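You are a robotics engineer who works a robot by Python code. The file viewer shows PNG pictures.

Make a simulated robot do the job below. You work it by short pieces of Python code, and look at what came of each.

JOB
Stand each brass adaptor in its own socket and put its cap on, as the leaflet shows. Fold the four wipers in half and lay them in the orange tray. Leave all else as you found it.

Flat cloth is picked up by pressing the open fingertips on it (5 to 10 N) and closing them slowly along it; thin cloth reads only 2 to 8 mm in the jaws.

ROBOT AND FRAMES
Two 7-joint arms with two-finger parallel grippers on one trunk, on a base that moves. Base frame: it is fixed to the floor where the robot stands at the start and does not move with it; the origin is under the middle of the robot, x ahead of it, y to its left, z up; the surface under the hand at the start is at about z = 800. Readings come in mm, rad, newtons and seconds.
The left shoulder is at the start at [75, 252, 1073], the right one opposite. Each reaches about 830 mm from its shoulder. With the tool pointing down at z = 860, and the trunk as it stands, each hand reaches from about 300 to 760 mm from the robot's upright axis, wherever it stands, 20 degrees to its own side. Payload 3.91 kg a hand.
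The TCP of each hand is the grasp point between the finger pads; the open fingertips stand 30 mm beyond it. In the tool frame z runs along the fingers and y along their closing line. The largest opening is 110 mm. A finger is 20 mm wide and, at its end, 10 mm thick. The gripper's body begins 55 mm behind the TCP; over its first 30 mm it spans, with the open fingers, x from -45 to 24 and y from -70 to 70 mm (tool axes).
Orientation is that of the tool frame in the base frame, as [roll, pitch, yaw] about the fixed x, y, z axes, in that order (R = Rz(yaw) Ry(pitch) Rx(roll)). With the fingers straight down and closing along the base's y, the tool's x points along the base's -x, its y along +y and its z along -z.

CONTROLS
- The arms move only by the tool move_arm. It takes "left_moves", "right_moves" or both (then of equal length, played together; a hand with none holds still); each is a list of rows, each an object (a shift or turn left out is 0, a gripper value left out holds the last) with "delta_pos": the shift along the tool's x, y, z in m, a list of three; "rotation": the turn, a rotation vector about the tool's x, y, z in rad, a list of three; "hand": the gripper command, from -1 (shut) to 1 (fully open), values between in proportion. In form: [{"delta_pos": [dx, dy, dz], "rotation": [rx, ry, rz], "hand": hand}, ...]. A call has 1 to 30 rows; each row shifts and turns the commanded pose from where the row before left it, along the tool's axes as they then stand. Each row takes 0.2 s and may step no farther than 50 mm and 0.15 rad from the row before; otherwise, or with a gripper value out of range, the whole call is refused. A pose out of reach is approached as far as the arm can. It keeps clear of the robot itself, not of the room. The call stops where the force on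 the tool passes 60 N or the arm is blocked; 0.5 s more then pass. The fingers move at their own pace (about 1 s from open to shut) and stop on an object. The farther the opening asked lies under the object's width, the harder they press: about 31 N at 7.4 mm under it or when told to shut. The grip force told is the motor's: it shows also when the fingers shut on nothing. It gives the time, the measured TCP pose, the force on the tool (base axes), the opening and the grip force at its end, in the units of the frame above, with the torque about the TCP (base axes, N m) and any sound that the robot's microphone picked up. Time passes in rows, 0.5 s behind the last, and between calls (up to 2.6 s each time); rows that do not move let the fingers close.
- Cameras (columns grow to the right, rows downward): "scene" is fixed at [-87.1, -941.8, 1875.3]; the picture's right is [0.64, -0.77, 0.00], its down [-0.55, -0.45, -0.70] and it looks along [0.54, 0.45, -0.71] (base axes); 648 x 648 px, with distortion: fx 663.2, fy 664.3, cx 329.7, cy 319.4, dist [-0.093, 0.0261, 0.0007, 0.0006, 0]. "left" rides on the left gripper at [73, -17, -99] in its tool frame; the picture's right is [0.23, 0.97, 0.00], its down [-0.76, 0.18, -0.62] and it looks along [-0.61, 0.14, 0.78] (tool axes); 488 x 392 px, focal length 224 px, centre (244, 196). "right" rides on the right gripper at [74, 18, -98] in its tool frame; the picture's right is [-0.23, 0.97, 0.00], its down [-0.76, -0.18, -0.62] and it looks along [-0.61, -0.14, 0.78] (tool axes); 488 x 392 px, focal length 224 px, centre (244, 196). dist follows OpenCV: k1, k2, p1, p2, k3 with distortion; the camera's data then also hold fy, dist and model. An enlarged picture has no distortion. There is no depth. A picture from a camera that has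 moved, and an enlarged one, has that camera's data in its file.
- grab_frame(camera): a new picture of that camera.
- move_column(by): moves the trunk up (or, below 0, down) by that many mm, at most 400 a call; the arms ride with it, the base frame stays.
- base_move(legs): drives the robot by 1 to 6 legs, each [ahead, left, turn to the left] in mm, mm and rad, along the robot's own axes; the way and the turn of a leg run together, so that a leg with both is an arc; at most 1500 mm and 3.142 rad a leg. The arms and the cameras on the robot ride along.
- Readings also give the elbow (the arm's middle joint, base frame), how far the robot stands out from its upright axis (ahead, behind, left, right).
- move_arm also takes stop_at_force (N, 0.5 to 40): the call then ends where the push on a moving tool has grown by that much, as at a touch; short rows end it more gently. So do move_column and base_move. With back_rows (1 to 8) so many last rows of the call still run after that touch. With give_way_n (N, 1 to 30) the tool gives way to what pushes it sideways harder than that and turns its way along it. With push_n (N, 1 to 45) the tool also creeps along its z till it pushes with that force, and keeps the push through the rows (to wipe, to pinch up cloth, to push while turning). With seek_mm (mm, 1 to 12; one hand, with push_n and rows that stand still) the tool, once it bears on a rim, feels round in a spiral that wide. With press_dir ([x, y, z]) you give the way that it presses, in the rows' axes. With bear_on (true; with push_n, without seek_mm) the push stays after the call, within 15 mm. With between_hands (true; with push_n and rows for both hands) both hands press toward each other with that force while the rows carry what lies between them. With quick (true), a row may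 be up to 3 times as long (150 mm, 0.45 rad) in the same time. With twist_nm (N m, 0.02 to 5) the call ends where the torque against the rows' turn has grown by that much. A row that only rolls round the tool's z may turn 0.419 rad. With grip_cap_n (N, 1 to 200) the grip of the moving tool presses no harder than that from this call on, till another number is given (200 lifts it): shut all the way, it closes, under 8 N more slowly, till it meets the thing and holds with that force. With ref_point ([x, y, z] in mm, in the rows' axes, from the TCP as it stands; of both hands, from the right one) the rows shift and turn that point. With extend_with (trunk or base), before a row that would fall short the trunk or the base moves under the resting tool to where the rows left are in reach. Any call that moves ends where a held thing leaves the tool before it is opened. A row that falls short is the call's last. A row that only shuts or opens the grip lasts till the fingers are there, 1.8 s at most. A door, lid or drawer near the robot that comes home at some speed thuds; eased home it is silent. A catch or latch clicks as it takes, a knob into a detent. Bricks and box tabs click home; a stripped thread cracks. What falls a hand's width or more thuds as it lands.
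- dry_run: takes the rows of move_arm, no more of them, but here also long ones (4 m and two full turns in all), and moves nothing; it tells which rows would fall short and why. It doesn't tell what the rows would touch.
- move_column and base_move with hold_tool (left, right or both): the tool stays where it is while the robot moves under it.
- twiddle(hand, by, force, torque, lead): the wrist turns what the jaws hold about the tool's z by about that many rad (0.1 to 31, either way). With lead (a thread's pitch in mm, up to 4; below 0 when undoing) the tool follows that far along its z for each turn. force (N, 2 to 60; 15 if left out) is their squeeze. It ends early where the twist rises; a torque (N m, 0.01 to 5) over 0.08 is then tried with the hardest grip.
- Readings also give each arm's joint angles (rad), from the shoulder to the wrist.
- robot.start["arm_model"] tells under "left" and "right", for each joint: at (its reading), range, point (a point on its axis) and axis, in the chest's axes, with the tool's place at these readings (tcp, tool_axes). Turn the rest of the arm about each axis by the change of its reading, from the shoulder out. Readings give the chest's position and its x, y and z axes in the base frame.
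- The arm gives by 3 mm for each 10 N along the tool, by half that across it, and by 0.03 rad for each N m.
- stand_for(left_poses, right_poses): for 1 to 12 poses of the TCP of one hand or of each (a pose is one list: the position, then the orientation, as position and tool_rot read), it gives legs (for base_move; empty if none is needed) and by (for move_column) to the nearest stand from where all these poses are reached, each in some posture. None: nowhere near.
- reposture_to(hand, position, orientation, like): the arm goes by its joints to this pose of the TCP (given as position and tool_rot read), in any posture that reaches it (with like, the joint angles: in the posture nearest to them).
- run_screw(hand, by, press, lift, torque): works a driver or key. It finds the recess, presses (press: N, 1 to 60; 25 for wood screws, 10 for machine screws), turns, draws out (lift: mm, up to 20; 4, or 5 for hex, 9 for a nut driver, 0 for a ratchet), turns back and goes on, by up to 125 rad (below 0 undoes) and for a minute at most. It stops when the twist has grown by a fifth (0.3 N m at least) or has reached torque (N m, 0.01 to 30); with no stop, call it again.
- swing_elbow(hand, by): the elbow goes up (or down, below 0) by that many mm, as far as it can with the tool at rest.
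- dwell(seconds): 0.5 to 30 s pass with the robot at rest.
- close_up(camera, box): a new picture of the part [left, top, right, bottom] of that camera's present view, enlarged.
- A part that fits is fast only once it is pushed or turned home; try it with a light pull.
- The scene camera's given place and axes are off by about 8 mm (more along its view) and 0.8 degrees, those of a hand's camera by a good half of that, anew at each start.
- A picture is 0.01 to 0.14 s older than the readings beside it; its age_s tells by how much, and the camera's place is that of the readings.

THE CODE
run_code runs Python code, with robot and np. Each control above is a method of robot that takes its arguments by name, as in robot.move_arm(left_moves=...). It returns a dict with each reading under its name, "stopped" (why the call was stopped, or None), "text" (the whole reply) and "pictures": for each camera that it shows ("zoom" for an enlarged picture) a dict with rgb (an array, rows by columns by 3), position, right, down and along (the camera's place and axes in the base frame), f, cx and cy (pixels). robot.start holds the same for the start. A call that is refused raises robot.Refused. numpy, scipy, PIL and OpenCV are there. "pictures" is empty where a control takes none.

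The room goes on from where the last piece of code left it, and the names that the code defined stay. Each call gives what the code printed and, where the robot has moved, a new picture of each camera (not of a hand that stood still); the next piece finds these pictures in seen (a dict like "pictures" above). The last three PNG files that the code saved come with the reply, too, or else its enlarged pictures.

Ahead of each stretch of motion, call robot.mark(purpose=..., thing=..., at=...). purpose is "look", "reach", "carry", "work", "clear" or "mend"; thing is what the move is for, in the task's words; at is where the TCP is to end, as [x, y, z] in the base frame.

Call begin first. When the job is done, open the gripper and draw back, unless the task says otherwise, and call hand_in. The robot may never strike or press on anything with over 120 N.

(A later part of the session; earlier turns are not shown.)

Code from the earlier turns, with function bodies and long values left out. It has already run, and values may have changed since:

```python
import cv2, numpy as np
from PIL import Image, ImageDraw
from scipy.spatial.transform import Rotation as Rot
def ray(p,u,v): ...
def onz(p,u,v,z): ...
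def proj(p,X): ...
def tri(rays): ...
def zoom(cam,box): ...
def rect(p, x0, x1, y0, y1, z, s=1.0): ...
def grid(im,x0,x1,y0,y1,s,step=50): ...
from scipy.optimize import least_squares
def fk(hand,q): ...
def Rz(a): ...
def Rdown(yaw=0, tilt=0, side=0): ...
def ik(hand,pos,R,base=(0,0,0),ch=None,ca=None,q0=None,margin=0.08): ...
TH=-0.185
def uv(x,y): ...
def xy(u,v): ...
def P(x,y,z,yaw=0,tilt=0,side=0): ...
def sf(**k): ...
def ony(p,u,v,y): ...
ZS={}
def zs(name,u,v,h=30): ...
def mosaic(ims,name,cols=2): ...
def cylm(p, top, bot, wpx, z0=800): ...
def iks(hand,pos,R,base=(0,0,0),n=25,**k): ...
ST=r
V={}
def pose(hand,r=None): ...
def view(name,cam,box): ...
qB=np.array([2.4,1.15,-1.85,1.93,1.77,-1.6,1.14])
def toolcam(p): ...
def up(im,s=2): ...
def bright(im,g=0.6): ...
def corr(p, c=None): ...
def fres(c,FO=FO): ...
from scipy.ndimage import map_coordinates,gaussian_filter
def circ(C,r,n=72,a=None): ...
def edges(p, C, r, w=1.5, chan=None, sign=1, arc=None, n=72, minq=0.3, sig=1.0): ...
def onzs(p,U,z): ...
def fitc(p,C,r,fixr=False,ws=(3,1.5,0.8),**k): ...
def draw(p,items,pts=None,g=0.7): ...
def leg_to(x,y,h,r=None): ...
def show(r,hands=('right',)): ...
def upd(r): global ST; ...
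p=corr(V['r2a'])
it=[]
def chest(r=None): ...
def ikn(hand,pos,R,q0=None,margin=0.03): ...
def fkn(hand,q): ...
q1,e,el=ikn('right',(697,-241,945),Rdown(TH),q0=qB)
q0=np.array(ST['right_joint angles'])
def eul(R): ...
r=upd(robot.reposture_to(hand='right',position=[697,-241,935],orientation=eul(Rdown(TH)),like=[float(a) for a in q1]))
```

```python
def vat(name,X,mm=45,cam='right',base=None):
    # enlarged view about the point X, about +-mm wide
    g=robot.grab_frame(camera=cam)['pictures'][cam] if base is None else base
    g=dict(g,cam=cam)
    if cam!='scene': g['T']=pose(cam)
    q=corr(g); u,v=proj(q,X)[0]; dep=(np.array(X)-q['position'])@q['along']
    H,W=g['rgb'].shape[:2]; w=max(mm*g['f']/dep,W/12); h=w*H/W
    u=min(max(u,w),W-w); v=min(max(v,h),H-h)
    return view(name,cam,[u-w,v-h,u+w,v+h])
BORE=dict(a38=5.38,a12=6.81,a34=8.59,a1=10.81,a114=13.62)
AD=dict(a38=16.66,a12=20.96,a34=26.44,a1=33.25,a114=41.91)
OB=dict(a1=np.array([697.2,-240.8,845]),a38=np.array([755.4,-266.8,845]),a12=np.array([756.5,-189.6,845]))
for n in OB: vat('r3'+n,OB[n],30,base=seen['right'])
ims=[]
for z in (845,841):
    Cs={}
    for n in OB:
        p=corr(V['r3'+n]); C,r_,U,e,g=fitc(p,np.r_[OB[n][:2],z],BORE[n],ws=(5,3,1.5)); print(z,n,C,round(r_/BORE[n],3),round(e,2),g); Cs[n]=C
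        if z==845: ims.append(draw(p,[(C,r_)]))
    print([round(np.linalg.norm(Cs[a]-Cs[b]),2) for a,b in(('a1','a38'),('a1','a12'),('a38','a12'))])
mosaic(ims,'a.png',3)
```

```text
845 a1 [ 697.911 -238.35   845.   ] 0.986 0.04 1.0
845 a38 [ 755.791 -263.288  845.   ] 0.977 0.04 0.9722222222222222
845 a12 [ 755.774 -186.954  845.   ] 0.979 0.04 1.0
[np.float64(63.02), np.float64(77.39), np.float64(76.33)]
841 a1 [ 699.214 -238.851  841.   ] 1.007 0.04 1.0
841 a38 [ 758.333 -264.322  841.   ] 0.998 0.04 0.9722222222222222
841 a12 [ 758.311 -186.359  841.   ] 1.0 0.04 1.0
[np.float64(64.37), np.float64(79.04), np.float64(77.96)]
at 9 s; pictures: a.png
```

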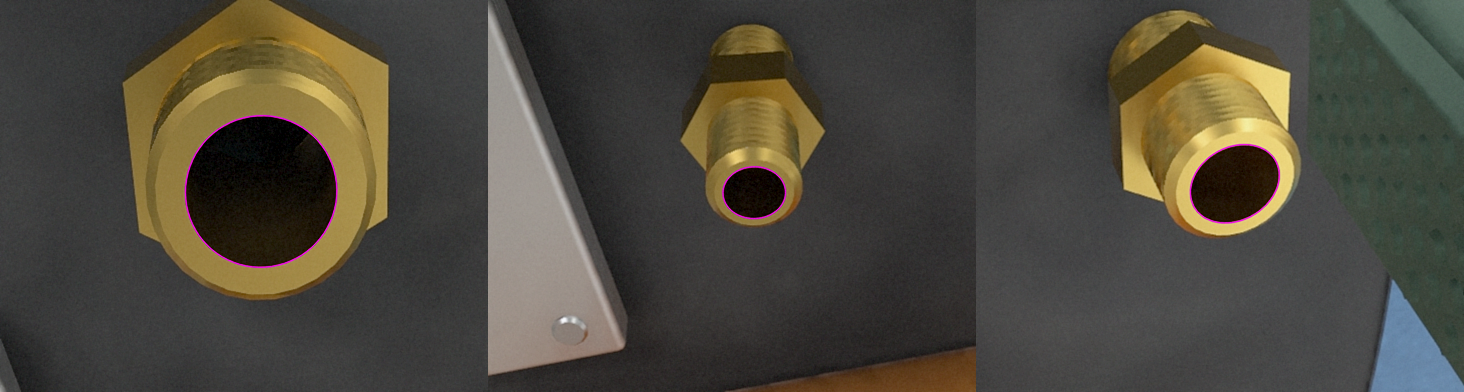

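```python
from scipy.spatial.transform import Slerp
def hv(mm): return float(np.clip(2*mm/110-1,-1,1))
def path(P0,pts,rad=30):
    # rounded polyline, dense
    W=[np.array(P0,float)]+[np.array(p,float) for p in pts]; out=[W[0]]
    for i in range(1,len(W)-1):
        a,b,c=W[i-1],W[i],W[i+1]; la,lc=np.linalg.norm(b-a),np.linalg.norm(c-b)
        ra=min(rad,la*(0.5 if i>1 else 0.7)); rc=min(rad,lc*(0.5 if i<len(W)-2 else 0.7))
        s=b+(a-b)/max(la,1e-9)*ra; e=b+(c-b)/max(lc,1e-9)*rc
        for t in np.linspace(0,1,12): out.append((1-t)**2*s+2*t*(1-t)*b+t*t*e)
    out.append(W[-1]); return np.array(out)
def plan(hand,pts,R1=None,vmax=45,rad=30,n=None,rs=(0,1),wmax=0.14,start=None):
    p0,R0=pose(hand) if start is None else start
    R1=R0 if R1 is None else R1
    D=path(p0,pts,rad); s=np.r_[0,np.cumsum(np.linalg.norm(np.diff(D,axis=0),axis=1))]
    ang=np.linalg.norm(Rot.from_matrix(R0.T@R1).as_rotvec()); sl=Slerp([0,1],Rot.from_matrix([R0,R1]))
    def prof(n):
        w=np.minimum(1,np.minimum((np.arange(n)+0.8)/2.3,(n-np.arange(n)-0.3)/2.6)); return np.cumsum(w)/w.sum()
    N=n or 1
    while True:
        f=prof(N); g=np.clip((f-rs[0])/(rs[1]-rs[0]),0,1)
        if n or (np.diff(np.r_[0,f]).max()*s[-1]<=vmax and np.diff(np.r_[0,g]).max()*ang<=wmax): break
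        N+=1
    return [(np.array([np.interp(a*s[-1],s,D[:,k]) for k in range(3)]),sl(b).as_matrix()) for a,b in zip(f,g)]
def rows(hand,poses,grip=None,gat=0,start=None):
    p,R=pose(hand) if start is None else start; out=[]
    for i,(q,Q) in enumerate(poses):
        d={'delta_pos':[float(a) for a in R.T@(q-p)/1000],'rotation':[float(a) for a in Rot.from_matrix(R.T@Q).as_rotvec()]}
        if grip is not None and i>=min(gat,len(poses)-1): d['hand']=hv(grip)
        out.append(d); p,R=q,Q
    return out
def mv(hand,rw,**k):
    r=upd(robot.move_arm(**{hand+'_moves':rw},**k)); show(r,(hand,)); return r
def go(hand,pts,R1=None,grip=None,gat=0,vmax=45,rad=30,n=None,rs=(0,1),**k):
    return mv(hand,rows(hand,plan(hand,pts,R1,vmax,rad,n,rs),grip,gat),**k)
def mark(p,t,at): robot.mark(purpose=p,thing=t,at=[float(a) for a in at])
RT=Rdown(TH)
mark('reach','brass adaptor 1',[699,-238.7,858])
r=go('right',[(699,-238.7,900),(699,-238.7,858)],RT,grip=54,vmax=22)
```

```text
t=10.7 stopped=None
 right p=[698.6, -239.1, 858.1] rot=[-3.14, 0.004, 2.96] F=[0.0, -0.1, 0.1] T=[0.01, 0.01, -0.01] open=53.6 grip=0.1 q=[ 1.94  1.27 -1.97  2.12  1.33 -1.22  1.33]
 right joints allow a turn about the tool's z of: [1.571, -4.363]
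at 11 s; pictures: scene, right
```

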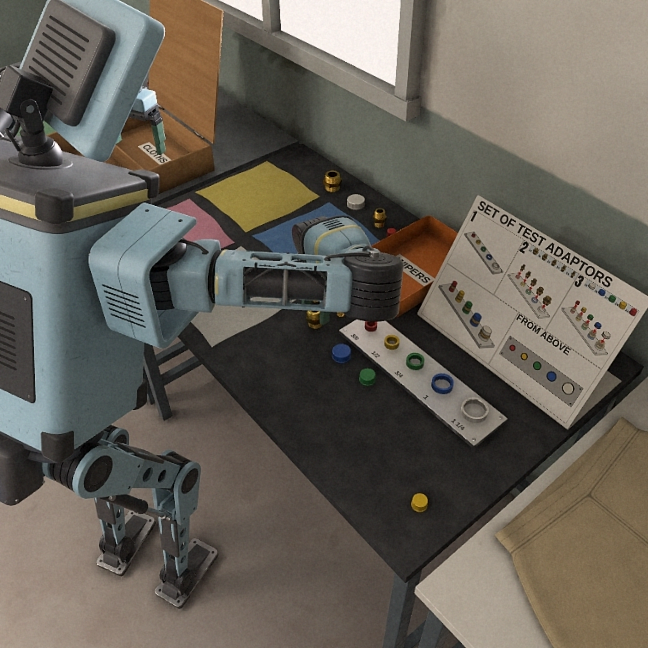

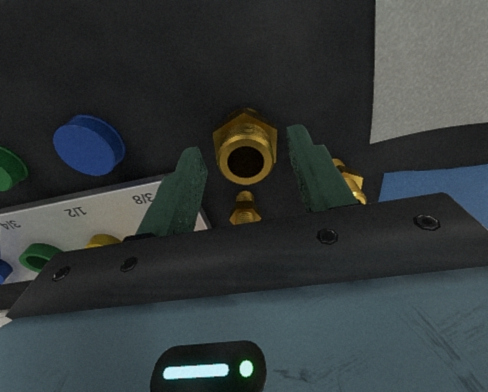

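```python
a=view('f54L','right',[160,135,240,199]); b=view('f54R','right',[260,115,340,179])
vat('r4a1',[699,-238.7,842],30,base=seen['right'])
ims=[]
for p,sg in((a,-1),(b,1)):
    q=toolcam(corr(p)); im=bright(p['rgb']).copy()
    pts=proj(q,[[10,sg*26.8,30],[-10,sg*26.8,30]])
    for u,v in pts: cv2.circle(im,(int(u),int(v)),3,(255,0,0),1)
    print(pts); ims.append(im)
p=corr(V['r4a1'])
for z in (842,840): 
    C,r_,U,e,g=fitc(p,(699,-238.7,z),BORE['a1'],ws=(3,1.5)); print(C,r_/BORE['a1'],e,g, pose('right')[1].T@(C-pose('right')[0]))
ims.append(draw(p,[(C,r_)]))
mosaic(ims,'a.png',3)
```

```text
[[239.332  63.76 ]
 [301.686 226.998]]
[[159.399  71.879]
 [179.842 253.429]]
[ 699.197 -239.061  842.   ] 1.00246718426251 0.041566860468809114 1.0 [-0.516  0.172 16.102]
[ 700.284 -239.519  840.   ] 1.0200431944398383 0.043106787696414336 1.0 [-1.66  -0.079 18.107]
at 11 s; pictures: a.png
```

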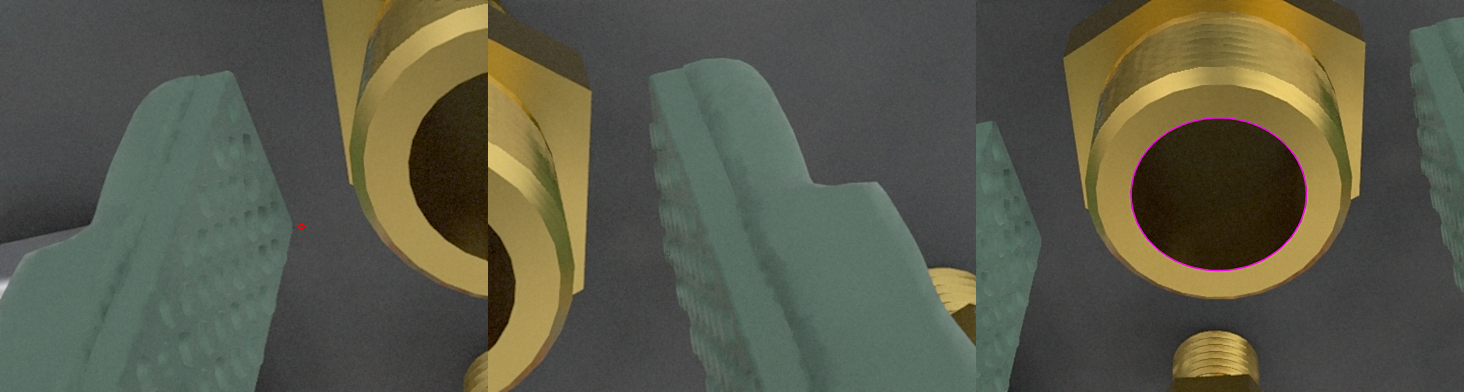

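```python
CMD={'right':(np.array([699,-238.7,858.]),RT)}
def cur(hand):
    p,R=pose(hand)
    if hand in CMD and CMD[hand] is not None:
        q,Q=CMD[hand]
        if np.linalg.norm(q-p)<2.5 and np.linalg.norm(Rot.from_matrix(R.T@Q).as_rotvec())<0.02: return q,Q
    return p,R
def go(hand,pts,R1=None,grip=None,gat=0,vmax=45,rad=30,n=None,rs=(0,1),pre=[],post=[],**k):
    st=cur(hand); ps=plan(hand,pts,R1,vmax,rad,n,rs,start=st)
    r=mv(hand,pre+rows(hand,ps,grip,gat,start=st)+post,**k)
    CMD[hand]=ps[-1] if (r['stopped'] is None and 'push_n' not in k) else None
    return r
r=mv('right',[{'hand':hv(22)}])
GR=pose('right')
vat('r5a1',[699,-238.7,842],30)
p=corr(V['r5a1']);C,r_,U,e,g=fitc(p,(699,-238.7,842.2),BORE['a1'],ws=(3,1.5)); print(C,r_/BORE['a1'],e,g, GR[1].T@(C-GR[0]))
if 28<r['right_opening']<36:
    mark('carry','brass adaptor 1',[733,-520,915])
    r=go('right',[(699,-238.7,922),(733,-520,915)],RT,rad=45)
```

```text
t=11.5 stopped=None
 right p=[698.7, -238.9, 858.3] rot=[-3.14, 0.004, 2.96] F=[0.2, 0.5, 0.2] T=[0.03, -0.01, 0.0] open=32.1 grip=31.3 q=[ 1.94  1.27 -1.97  2.12  1.33 -1.22  1.33]
 left_mean force: [0.35, -0.39, 0.06] | right_mean force: [0.15, 0.29, 0.25] | right joints allow a turn about the tool's z of: [1.571, -4.363]
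[ 699.095 -239.743  842.2  ] 1.0013078267111262 0.034285398301919706 1.0 [-0.476 -0.732 16.103]
t=14.0 stopped=None
 right p=[733.8, -520.6, 916.1] rot=[-3.14, 0.004, 2.96] F=[0.1, 0.1, -2.2] T=[-0.02, 0.02, 0.0] open=32.1 grip=30.8 q=[ 2.12  1.69 -1.92  1.61  1.54 -1.38  0.36]
 right joints allow a turn about the tool's z of: [2.618, -3.316]
at 14 s; pictures: scene, right, 084_zoom.png
```

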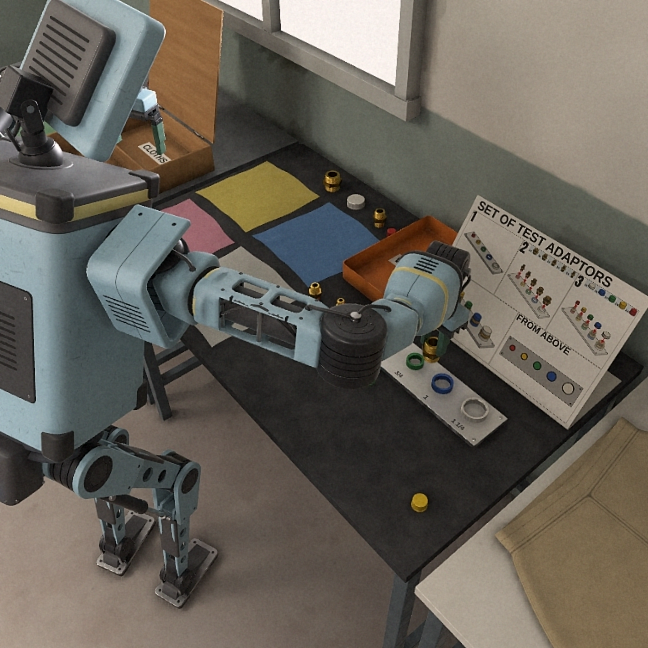

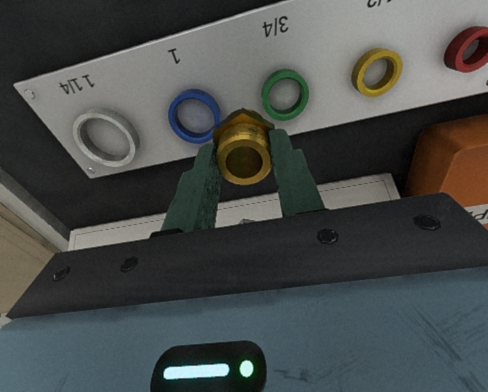

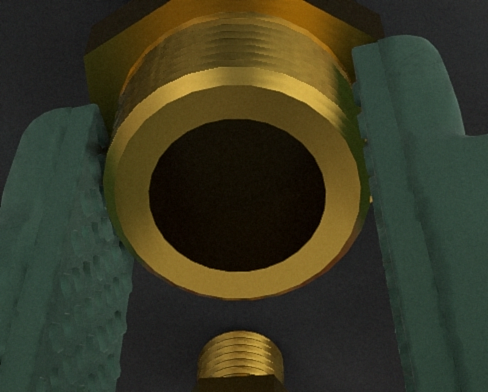

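```python
SK0=dict(red=(763.9,-359.1,14.1),yel=(752.3,-425.4,16.6),grn=(739.5,-496.7,19.4),blu=(726,-576.1,23.1),wht=(710.9,-664.9,27.7))
CHN=dict(red=(1,-0.5,-0.5),yel=(0.5,0.5,-1),grn=(-0.6,1,-0.4),blu=(-0.5,-0.5,1),wht=(1/3,1/3,1/3))
def fitsil(p,C,r,h,chan,sign=-1,ws=(4,2,1,0.8),fixr=False,half=1.25,r2=None,mask=None):
    # C: centre of top face; far half of top circle + near half of bottom circle (h lower)
    C=np.array(C,float); dr=0 if r2 is None else r2-r
    for w in ws:
        U1=edges(p,C,r,w=w,chan=chan,sign=sign,arc=(0,half),n=40); U2=edges(p,C-[0,0,h],r+dr,w=w,chan=chan,sign=sign,arc=(np.pi,half),n=40)
        if mask is not None: U1=U1[mask(U1)];U2=U2[mask(U2)]
        X=np.r_[onzs(p,U1,C[2]),onzs(p,U2,C[2]-h)][:,:2]; D=np.r_[np.zeros(len(U1)),np.full(len(U2),dr)]
        s=least_squares(lambda x:np.hypot(X[:,0]-x[0],X[:,1]-x[1])-D-(r if fixr else x[2]),[C[0],C[1],r],loss='cauchy',f_scale=0.15)
        C[:2]=s.x[:2]; r=r if fixr else s.x[2]
    good=np.abs(s.fun)<0.35
    return C,r,np.r_[U1,U2][good],float(np.sqrt(np.mean(s.fun[good]**2))),float(good.mean())
for n,k in (('red','sock1'),('yel','sock1'),('grn','sock1'),('blu','sock2'),('wht','sock2')):
    x,y,rr=SK0[n]; C,r_,U,e,g=fitsil(ZS[k],(x,y,822),rr,12,CHN[n],sign=-1 if n!='wht' else 0,ws=(1.5,0.8)); print('scene',n,C,round(r_,2),round(e,2),g); SK0[n]=(C[0],C[1],r_)
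ims=[]
for n in SK0:
    x,y,rr=SK0[n]; p=corr(vat('r6'+n,(x-1,y+11,818),38,base=seen['right']))
    C,r_,U,e,g=fitsil(p,(x-1,y+11,818),rr,12,CHN[n],sign=-1 if n!='wht' else 0); print(n,C,round(r_,2),round(r_/rr,3),round(e,2),g)
    ims.append(draw(p,[(C,r_),(C-[0,0,12],r_)],U))
p=corr(vat('r6a1',pose('right')[0]-[0,0,16],28,base=seen['right']))
t,R=pose('right'); C,r_,U,e,g=fitc(p,t-[0,0,16.1],BORE['a1'],ws=(3,1.5)); print(C,r_/BORE['a1'],e,g, R.T@(C-t)); ims.append(draw(p,[(C,r_)]))
mosaic(ims,'a.png',3)
```

```text
scene red [ 763.617 -358.633  822.   ] 14.56 0.16 0.7777777777777778
scene yel [ 751.39 -424.64  822.  ] 16.94 0.17 0.75
scene grn [ 738.202 -494.812  822.   ] 19.23 0.14 0.9375
scene blu [ 726.036 -575.382  822.   ] 23.15 0.21 0.5471698113207547
scene wht [ 710.749 -665.831  822.   ] 27.57 0.18 0.5471698113207547
red [ 758.806 -345.792  818.   ] 14.38 0.987 0.12 0.9814814814814815
yel [ 747.317 -412.651  818.   ] 16.59 0.979 0.07 1.0
grn [ 736.389 -484.45   818.   ] 17.89 0.93 0.16 0.6714285714285714
blu [ 722.251 -565.637  818.   ] 20.8 0.898 0.16 0.6885245901639344
wht [ 712.792 -653.828  818.   ] 26.78 0.971 0.18 0.5901639344262295
[ 734.204 -521.25   900.   ] 1.0055251965684668 0.03587810329845532 1.0 [-0.45  -0.541 16.103]
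at 14 s; pictures: a.png
```

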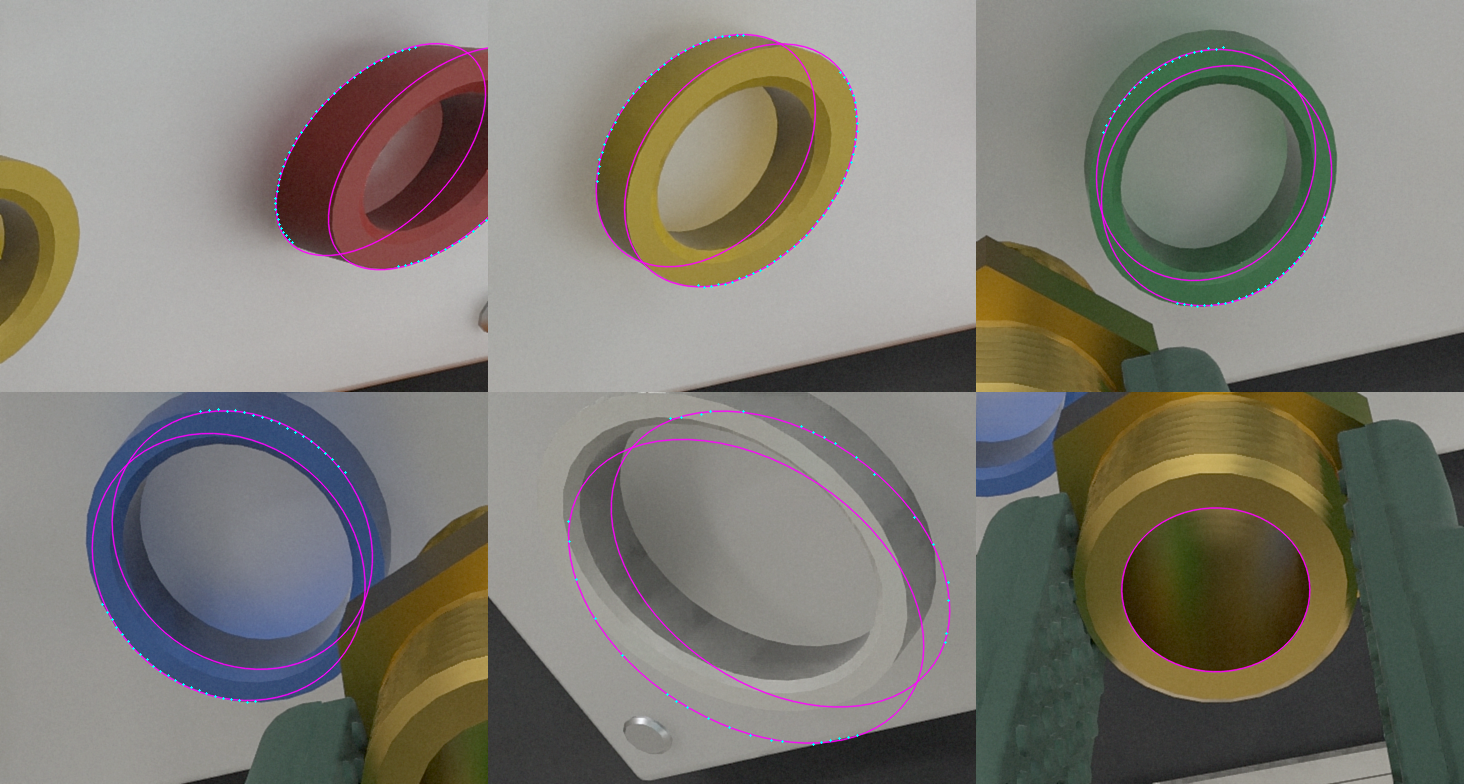

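```python
def chroma(p):
    q=dict(p); im=gaussian_filter(p['rgb'].astype(float),(0.7,0.7,0)); q['rgb']=255*im/(im.sum(2,keepdims=True)+10); return q
for n,k in (('red','sock1'),('yel','sock1'),('grn','sock1'),('blu','sock2')):
    x,y,rr=SK0[n]; C,r_,U,e,g=fitsil(chroma(ZS[k]),(x,y,822),rr,12,CHN[n],ws=(1.5,0.8)); print('scene',n,C,round(r_,2),round(e,2),g); SK0[n]=(C[0],C[1],r_)
ims=[]
G=dict(red=(758.8,-345.8),yel=(747.3,-412.6),grn=(734,-484),blu=(720,-563),wht=(704,-652))
for n in SK0:
    x,y,rr=SK0[n]; p=corr(vat('r6'+n,G[n]+(814,),42,base=seen['right']))
    C,r_,U,e,g=fitsil(chroma(p) if n!='wht' else p,G[n]+(818,),rr,12,CHN[n],sign=-1 if n!='wht' else 0,ws=(3,1.5,0.8)); print(n,C,round(r_,2),round(r_/rr,3),round(e,2),g)
    ims.append(draw(p,[(C,r_),(C-[0,0,12],r_)],U))
mosaic(ims,'a.png',3)
```

```text
scene red [ 763.552 -358.303  822.   ] 14.25 0.14 1.0
scene yel [ 751.319 -424.063  822.   ] 16.46 0.12 0.9875
scene grn [ 738.161 -494.855  822.   ] 19.09 0.13 0.9875
scene blu [ 725.309 -574.25   822.   ] 22.75 0.19 0.6086956521739131
red [ 758.767 -345.851  818.   ] 14.28 1.002 0.1 1.0
yel [ 747.277 -412.664  818.   ] 16.51 1.003 0.07 1.0
grn [ 734.828 -484.683  818.   ] 19.17 1.004 0.06 0.948051948051948
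blu [ 721.185 -563.742  818.   ] 22.65 0.996 0.07 0.975
wht [ 706.004 -651.92   818.   ] 27.38 0.993 0.14 0.935064935064935
at 14 s; pictures: a.png
```

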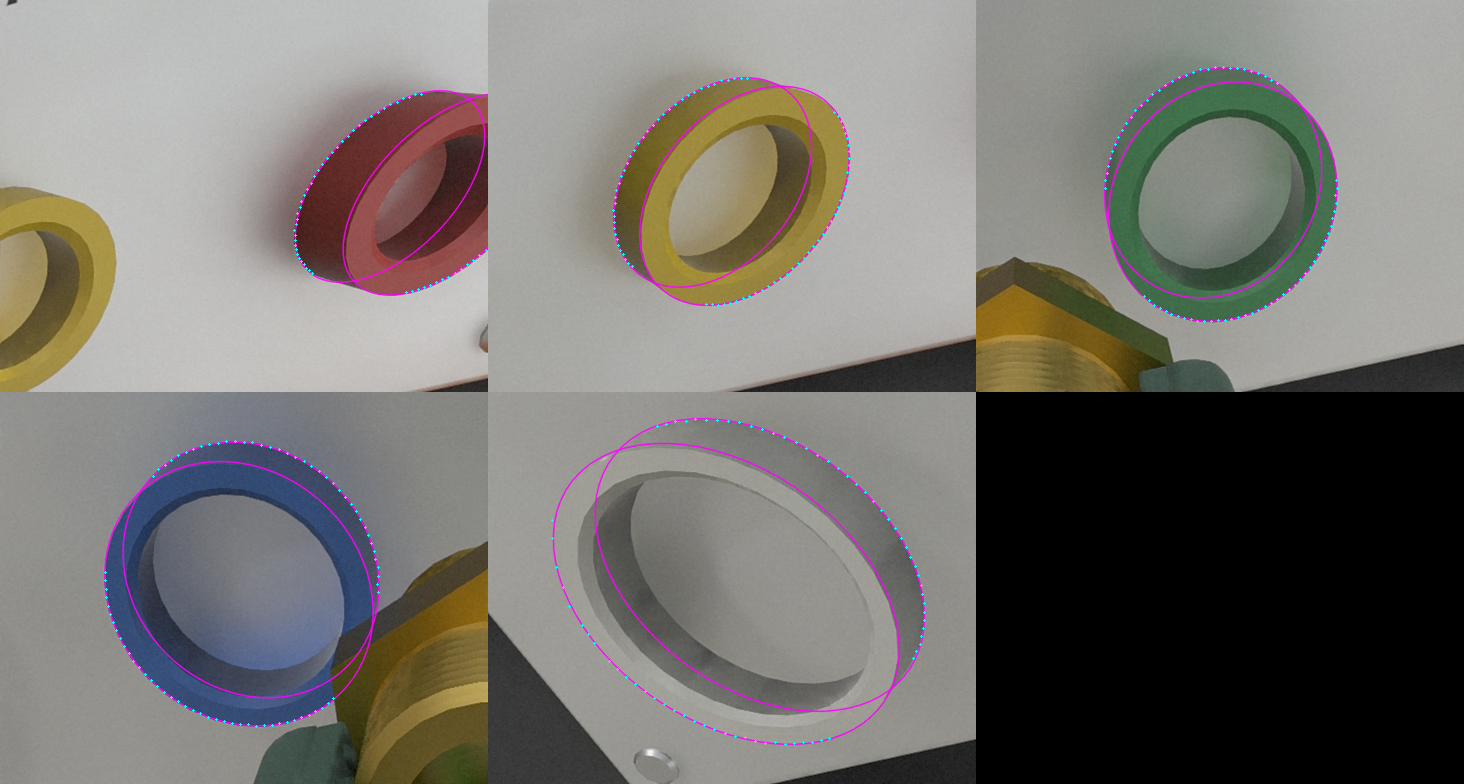

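```python
SK={'red':np.array([758.8,-345.9,818]),'yel':np.array([747.3,-412.7,818]),'grn':np.array([734.8,-484.7,818]),'blu':np.array([721.2,-563.75,818]),'wht':np.array([706,-651.9,818])}
SR=dict(red=14.3,yel=16.5,grn=19.2,blu=22.65,wht=27.0)
for n in('grn','blu'):
    p=chroma(corr(V['r6'+n])); U=edges(p,SK[n]-[0,0,12],SR[n]-5,w=1.5,chan=CHN[n],sign=1,arc=(0,1.0),n=30); X=onzs(p,U,806); print(n,'inner r',np.median(np.hypot(*(X[:,:2]-SK[n][:2]).T)))
off=np.array([-0.45,-0.54,0]); tg=SK['blu']-RT@off; print(tg)
mark('carry','brass adaptor 1',[tg[0],tg[1],884])
r=go('right',[(tg[0],tg[1],908),(tg[0],tg[1],884)],RT,vmax=18,rad=20)
n='blu';p=corr(vat('r7',SK[n],42,base=seen['right'] if False else None))
Image.fromarray(up(draw(p,[(SK[n],SR[n]),(SK[n]-[0,0,12],SR[n])]),1.5)).save('a.png')
```

```text
grn inner r 13.832586366445627
blu inner r 17.260774432274633
[ 720.857 -563.136  818.   ]
t=15.5 stopped=None
 right p=[721.5, -563.3, 885.6] rot=[-3.14, 0.004, 2.96] F=[0.0, -0.2, -2.1] T=[0.02, 0.02, 0.01] open=32.1 grip=31.4 q=[ 2.06  1.7  -1.96  1.49  1.58 -1.28  0.23]
 right joints allow a turn about the tool's z of: [2.618, -3.142]
at 16 s; pictures: scene, right, a.png
```

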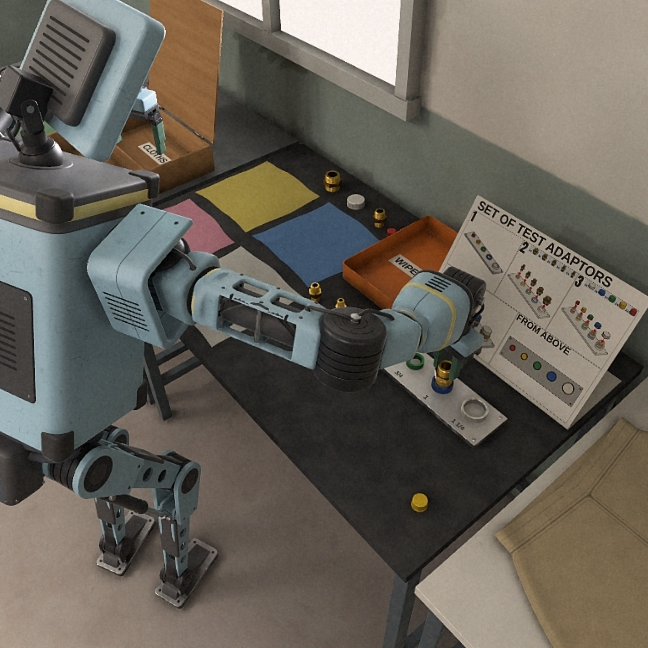

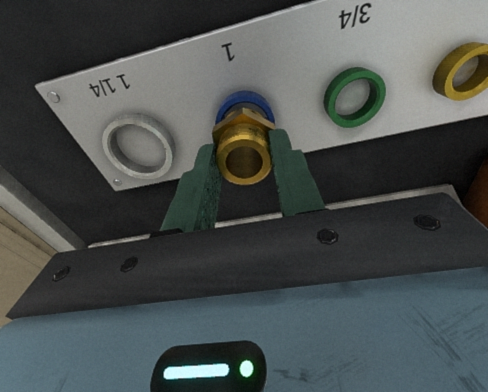

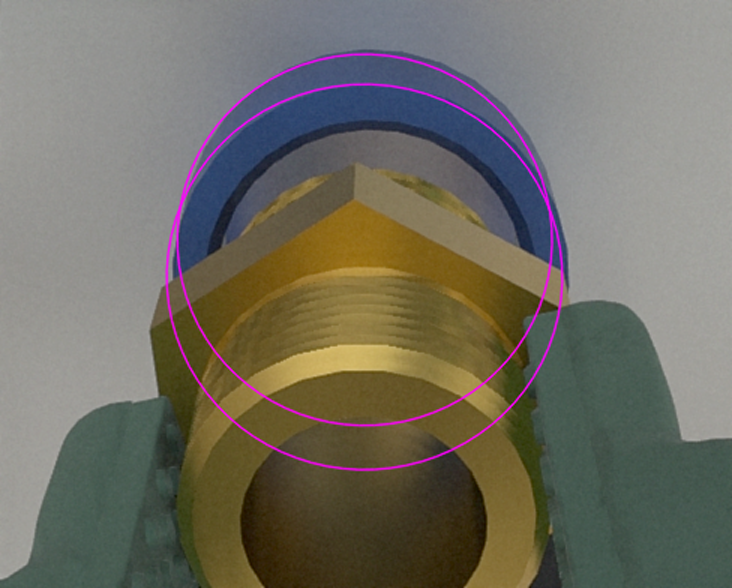

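```python
def fitnear(p,C,r,h,chan,half=1.1,ws=(2,1,0.7),sign=-1):
    C=np.array(C,float)
    for w in ws:
        U=edges(p,C-[0,0,h],r,w=w,chan=chan,sign=sign,arc=(np.pi,half),n=60); X=onzs(p,U,C[2]-h)[:,:2]
        s=least_squares(lambda x:np.hypot(X[:,0]-x[0],X[:,1]-x[1])-r,C[:2],loss='cauchy',f_scale=0.15); C[:2]=s.x
    good=np.abs(s.fun)<0.35
    return C,float(np.sqrt(np.mean(s.fun[good]**2))),float(good.mean())
C,e,g=fitnear(chroma(corr(V['r7'])),SK['blu'],SR['blu'],12,CHN['blu']); print(C,e,g)
for n in('grn','wht'):
    p=corr(vat('r7'+n,SK[n]-[0,0,4],42,base=seen['right']))
    C2,r_,U,e,g=fitsil(chroma(p) if n!='wht' else p,SK[n],SR[n],12,CHN[n],sign=-1 if n!='wht' else 0,ws=(2,1,0.8)); print(n,C2,C2-SK[n],round(r_,2),round(e,2),g)
t,R=pose('right'); err=C-(t+R@np.array([-0.45,-0.54,16.1])); print('err',err)
```

```text
[ 721.093 -562.986  818.   ] 0.061898554284215763 1.0
grn [ 734.835 -483.782  818.   ] [0.035 0.918 0.   ] 19.25 0.08 1.0
wht [ 705.905 -651.353  818.   ] [-0.095  0.547  0.   ] 27.39 0.12 0.9875
err [ -0.811   0.963 -51.503]
at 16 s; pictures: 102_zoom.png, 103_zoom.png
```

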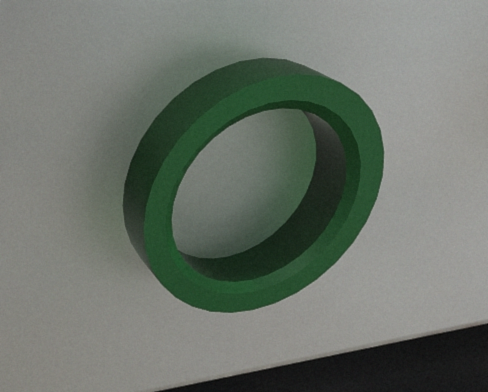

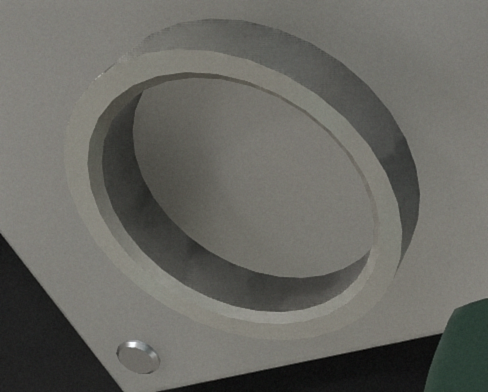

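```python
def brows(hand,deltas,grip=None):
    R=cur(hand)[1]; out=[]
    for d in deltas:
        o={'delta_pos':[float(a) for a in R.T@np.array(d,float)/1000]}
        if grip is not None:o['hand']=hv(grip)
        out.append(o)
    return out
mark('carry','brass adaptor 1',[720.7,-562.4,866])
r=mv('right',brows('right',[(err[0],err[1],-2.5)]+[(0,0,-3)]*7),stop_at_force=10); CMD['right']=None
```

```text
t=17.7 stopped=stopped in row 8 (right hand): the force on the tool changed by as much as was asked; the commanded pose now lies on the row's line, as far along as the tool got
 right p=[721.1, -562.8, 870.1] rot=[-3.138, 0.004, 2.96] F=[-0.4, 0.1, 0.4] T=[-0.02, 0.0, 0.0] open=32.1 grip=30.9 q=[ 2.03  1.68 -1.98  1.48  1.59 -1.22  0.23]
 right joints allow a turn about the tool's z of: [2.618, -3.142] | stopped in row 8 (right hand): the force on the tool changed by as much as was asked; the commanded pose now lies on the row's line, as far along as the tool got
at 18 s; pictures: scene, right
```

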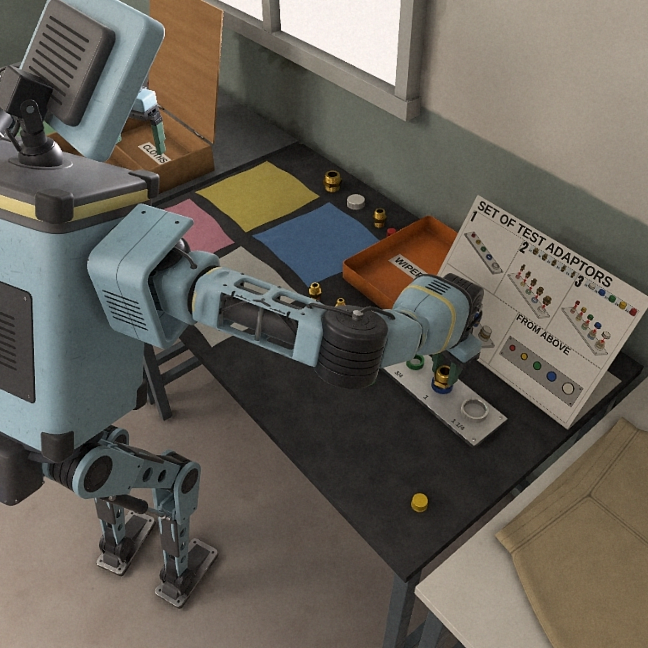

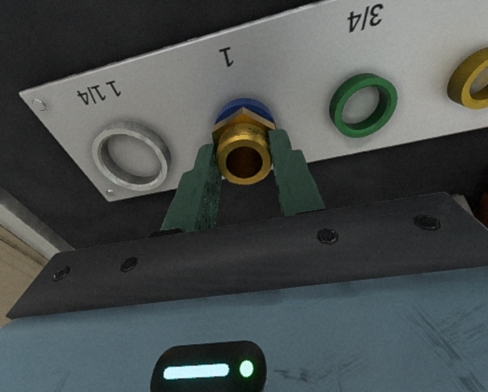

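```python
a=zoom('scene',[420,360,464,404])
mark('work','brass adaptor 1',[721,-563,867])
r=mv('right',[{}]*5,push_n=20)
b=zoom('scene',[420,360,464,404])
mosaic([a['rgb'],b['rgb']],'a.png')
```

```text
t=19.0 stopped=None
 right p=[721.5, -562.0, 868.4] rot=[-3.138, 0.009, 2.962] F=[-1.6, -0.9, 17.6] T=[-0.09, 0.11, 0.06] open=31.7 grip=30.8 q=[ 2.02  1.68 -1.99  1.47  1.6  -1.21  0.22]
 left_mean force: [0.23, -0.4, 0.15] | right_mean force: [-1.66, -0.7, 12.93] | right joints allow a turn about the tool's z of: [2.618, -3.142]
at 19 s; pictures: scene, a.png
```

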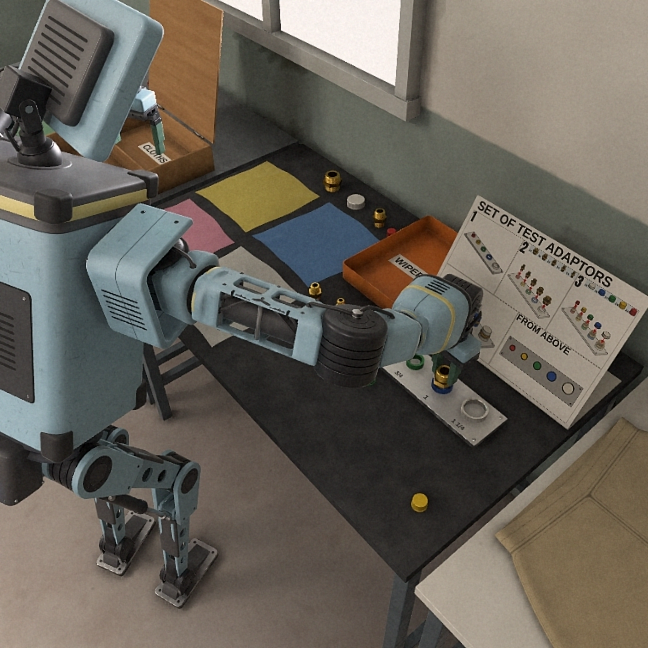

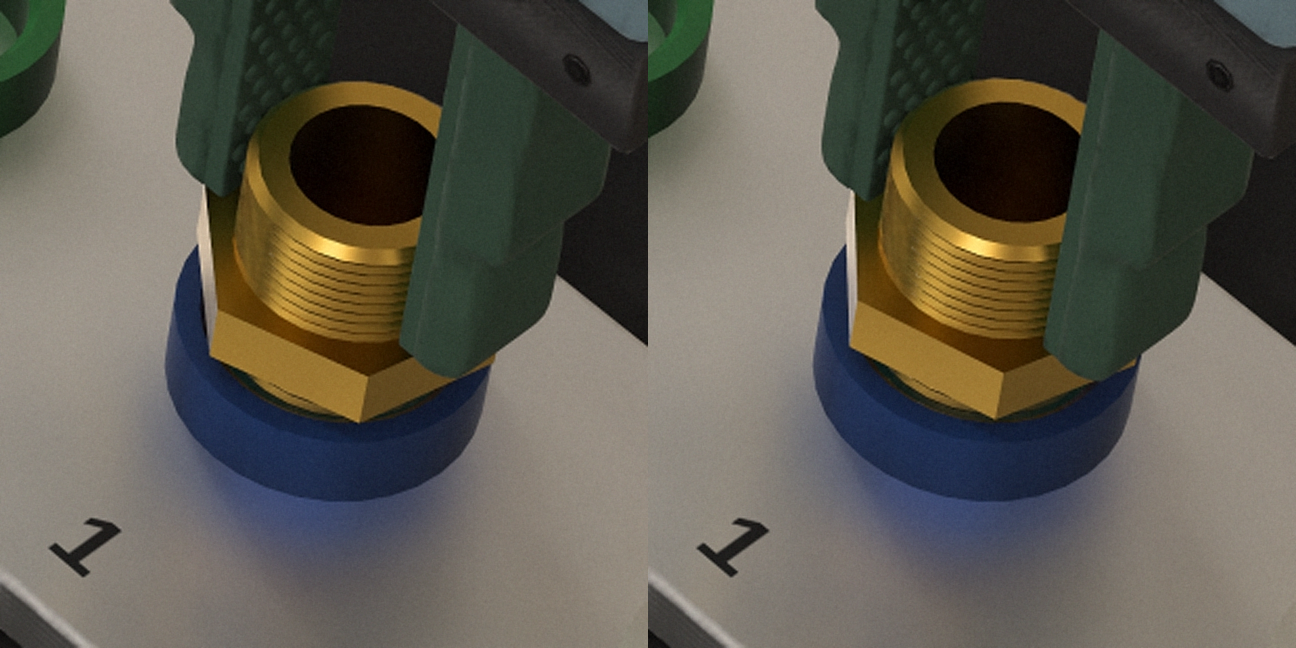

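```python
C,r_,U,e,g=fitc(b,(725.3,-574.3,856),10.8,ws=(4,2,1)); print(C,r_,e,g)
for z in (854,856,858): print(z,fitc(b,(725.3,-574.3,z),10.8,ws=(4,2,1))[0])
print(fitnear(chroma(b),(725.3,-574.3,822),22.65,12,CHN['blu']))
mark('work','brass adaptor 1',[721,-563,872])
r=mv('right',brows('right',[(0,0,2.5)]*3+[(0,0,0)]*2))
```

```text
[ 724.027 -572.329  856.   ] 10.882994729437245 0.055871514811622815 0.9666666666666667
854 [ 725.618 -571.606  854.   ]
856 [ 724.027 -572.329  856.   ]
858 [ 722.434 -573.06   858.   ]
(array([ 723.74 , -572.375,  822.   ]), 0.103924469479753, 1.0)
t=20.1 stopped=None
 right p=[721.0, -563.0, 868.3] rot=[-3.14, 0.005, 2.96] F=[0.4, 0.7, -0.3] T=[0.0, -0.03, 0.01] open=31.7 grip=31.4 q=[ 2.02  1.68 -1.98  1.48  1.6  -1.21  0.22]
 left_mean force: [0.31, -0.52, 0.08] | right_mean force: [0.33, 0.62, 0.1] | right joints allow a turn about the tool's z of: [2.618, -3.142]
at 20 s; pictures: scene
```

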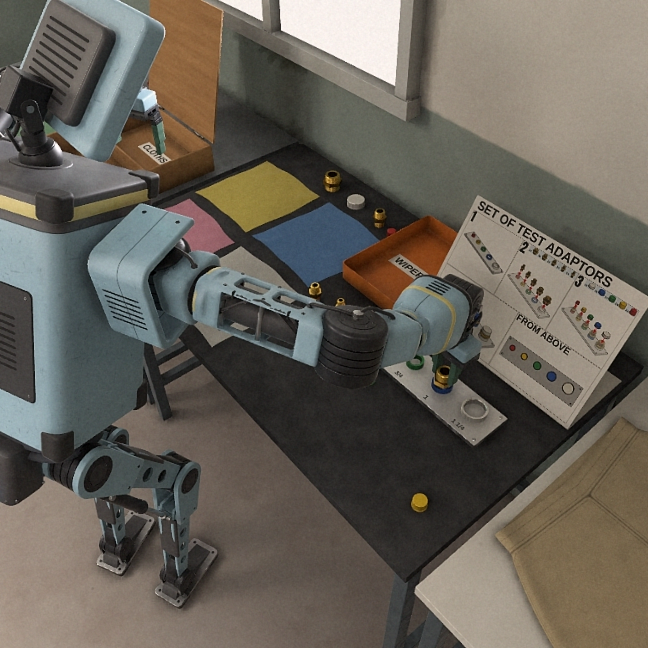

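```python
r=mv('right',brows('right',[(0,0,2.5)]+[(0,0,0)]*2))
c=zoom('scene',[420,360,464,404]); print(fitc(c,(724,-572.3,856),10.8,ws=(4,2,1))[0])
```

```text
t=20.8 stopped=None
 right p=[721.1, -563.1, 870.0] rot=[-3.14, 0.004, 2.96] F=[-0.2, 0.4, -2.2] T=[0.04, 0.0, 0.0] open=31.7 grip=31.2 q=[ 2.02  1.68 -1.98  1.48  1.6  -1.22  0.22]
 left_mean force: [0.25, -0.53, 0.05] | right_mean force: [-0.11, 0.48, -2.23] | right joints allow a turn about the tool's z of: [2.618, -3.142]
[ 724.649 -572.593  856.   ]
at 21 s; pictures: scene, 113_zoom.png
```

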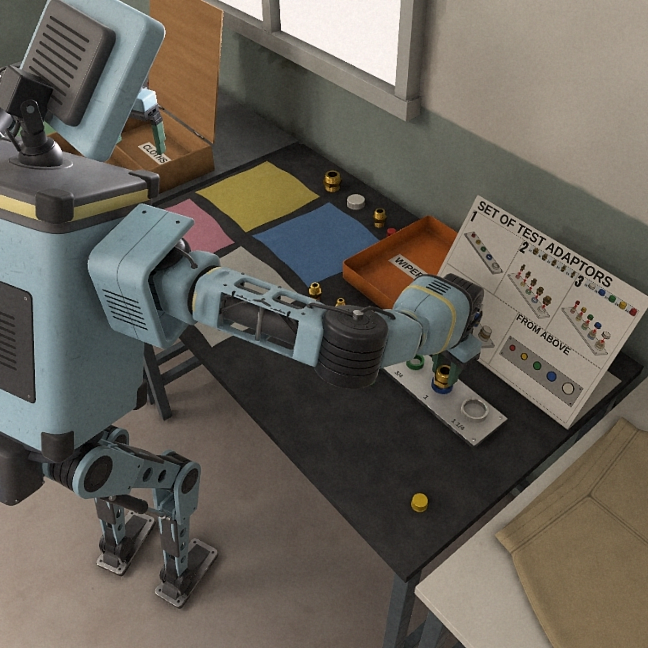

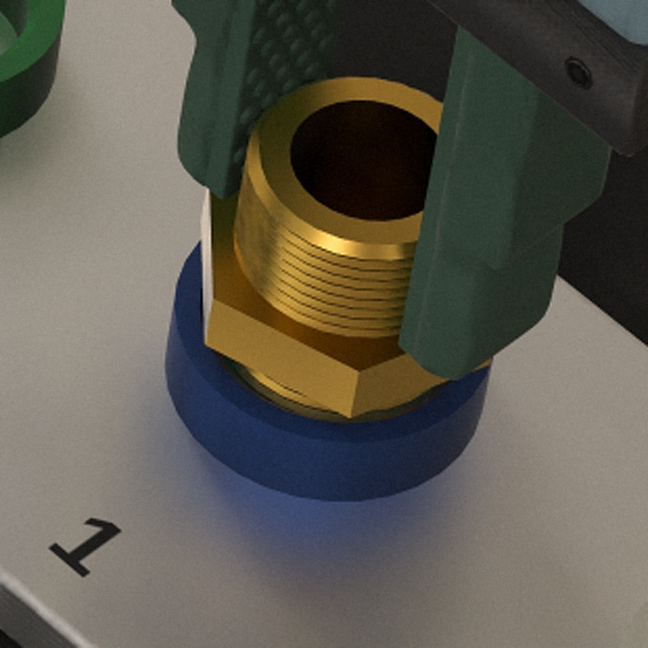

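```python
mark('clear','brass adaptor 1',[721,-563,868])
r=mv('right',brows('right',[(0,0,-1.5)])+[{'hand':hv(46)}]); CMD['right']=None
mark('reach','brass adaptor 3/8',[757.5,-264.3,858])
r=go('right',[(721,-563,915),(757.5,-264.3,912),(757.5,-264.3,858)],RT,grip=40,gat=4,rad=35)
def inhand(n,name,hand='right',z=None,guess=None):
    t,R=pose(hand); G=t-[0,0,16.1] if guess is None else np.array(guess,float)
    p=corr(vat(name,G,max(22,AD[n]*0.9),cam=hand)); C,r_,U,e,g=fitc(p,G,BORE[n],ws=(4,2,1))
    o=np.array(p['position']); C3=o+(C-o)*BORE[n]/r_
    print(n,'at z',C,'ratio %.3f e %.2f g %.2f'%(r_/BORE[n],e,g),'by size',C3,'tool',R.T@(C-t),R.T@(C3-t))
    return C,C3,draw(p,[(C,r_)])
C,C3,im=inhand('a38','r8',guess=(757.5,-264.3,842.2)); Image.fromarray(im).save('a.png')
```

```text
t=21.5 stopped=None
 right p=[721.5, -562.9, 868.8] rot=[-3.14, 0.004, 2.96] F=[-0.1, 0.0, 0.0] T=[0.0, -0.01, 0.0] open=45.8 grip=0.0 q=[ 2.02  1.68 -1.98  1.47  1.6  -1.22  0.22]
 right joints allow a turn about the tool's z of: [2.618, -3.142]
t=24.1 stopped=None
 right p=[756.6, -263.9, 856.8] rot=[-3.14, 0.0, 2.958] F=[-0.1, 0.0, 0.0] T=[0.0, 0.0, -0.01] open=39.7 grip=0.1 q=[ 1.95  1.22 -1.95  1.89  1.43 -1.2   1.13]
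 right joints allow a turn about the tool's z of: [1.745, -4.014]
a38 at z [ 757.84  -264.771  842.2  ] ratio 0.997 e 0.03 g 1.00 by size [ 758.044 -264.859  841.832] tool [-1.379 -0.606 14.601] [-1.594 -0.655 14.969]
at 24 s; pictures: scene, right, a.png
```

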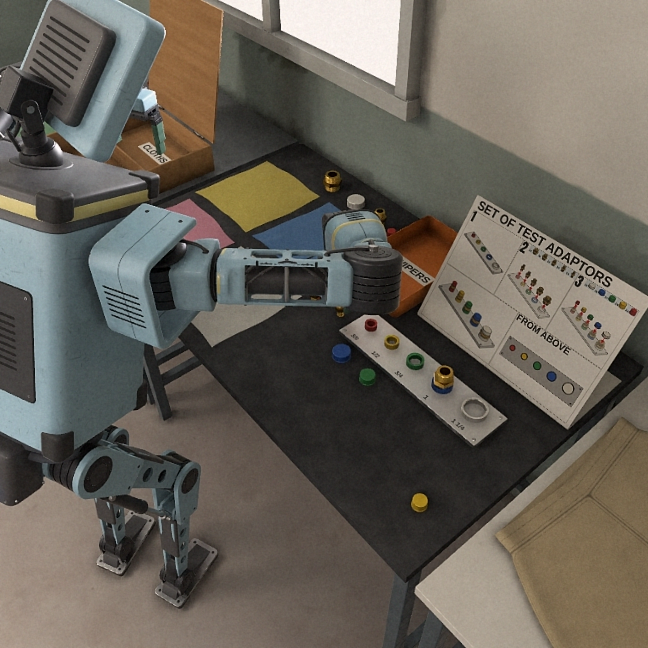

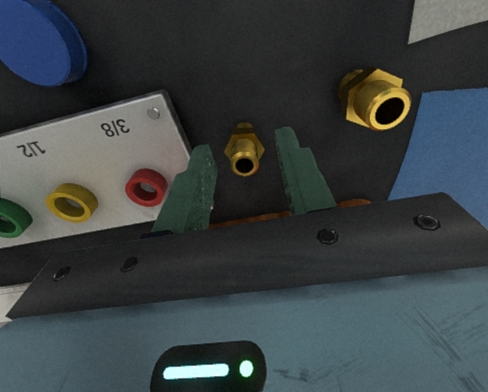

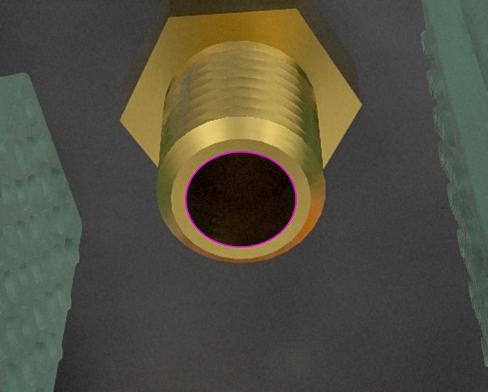

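```python
def sock(n,name,hand='right',base=None,ws=(3,1.5,0.8),guess=None):
    G=SK[n] if guess is None else np.array(guess,float)
    p=corr(vat(name,G-[0,0,4],SR[n]+16,cam=hand,base=base))
    C,r_,U,e,g=fitsil(chroma(p) if n!='wht' else p,G,SR[n],12,CHN[n],sign=-1 if n!='wht' else 0,ws=ws); print(n,C,'d',C-SK[n],'ratio %.3f e %.2f g %.2f'%(r_/SR[n],e,g))
    return C,r_,draw(p,[(C,r_),(C-[0,0,12],r_)],U)
Cr,_,im1=sock('red','r8red',base=seen['right']); Cy,_,im2=sock('yel','r8yel',base=seen['right'])
Ca12,_,im3=inhand('a12','r8a12',guess=(757.5,-186.5,842.2))
r=mv('right',[{'hand':hv(6)}])
C,C3,im4=inhand('a38','r9',guess=(757.8,-264.7,842.2))
t,R=pose('right'); OFF=R.T@(C-t)
mosaic([im1,im2,im3,im4],'a.png')
```

```text
red [ 758.868 -346.277  818.   ] d [ 0.068 -0.377  0.   ] ratio 0.976 e 0.20 g 0.60
yel [ 747.104 -413.049  818.   ] d [-0.196 -0.349  0.   ] ratio 1.008 e 0.20 g 0.61
a12 at z [ 757.659 -187.155  842.2  ] ratio 0.998 e 0.04 g 1.00 by size [ 757.764 -187.069  842.009] tool [12.969 75.671 14.48 ] [12.882 75.776 14.67 ]
t=24.9 stopped=None
 right p=[756.6, -264.0, 856.9] rot=[-3.14, 0.0, 2.958] F=[0.0, -0.3, 0.3] T=[-0.02, -0.01, 0.0] open=15.4 grip=30.5 q=[ 1.95  1.22 -1.95  1.89  1.43 -1.2   1.13]
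 left_mean force: [0.26, -0.02, -0.03] | right_mean force: [0.0, -0.14, 0.14] | right joints allow a turn about the tool's z of: [1.745, -4.014]
a38 at z [ 757.793 -264.83   842.2  ] ratio 1.001 e 0.02 g 1.00 by size [ 757.757 -264.814  842.265] tool [-1.325 -0.575 14.701] [-1.286 -0.566 14.636]
at 25 s; pictures: scene, right, a.png
```

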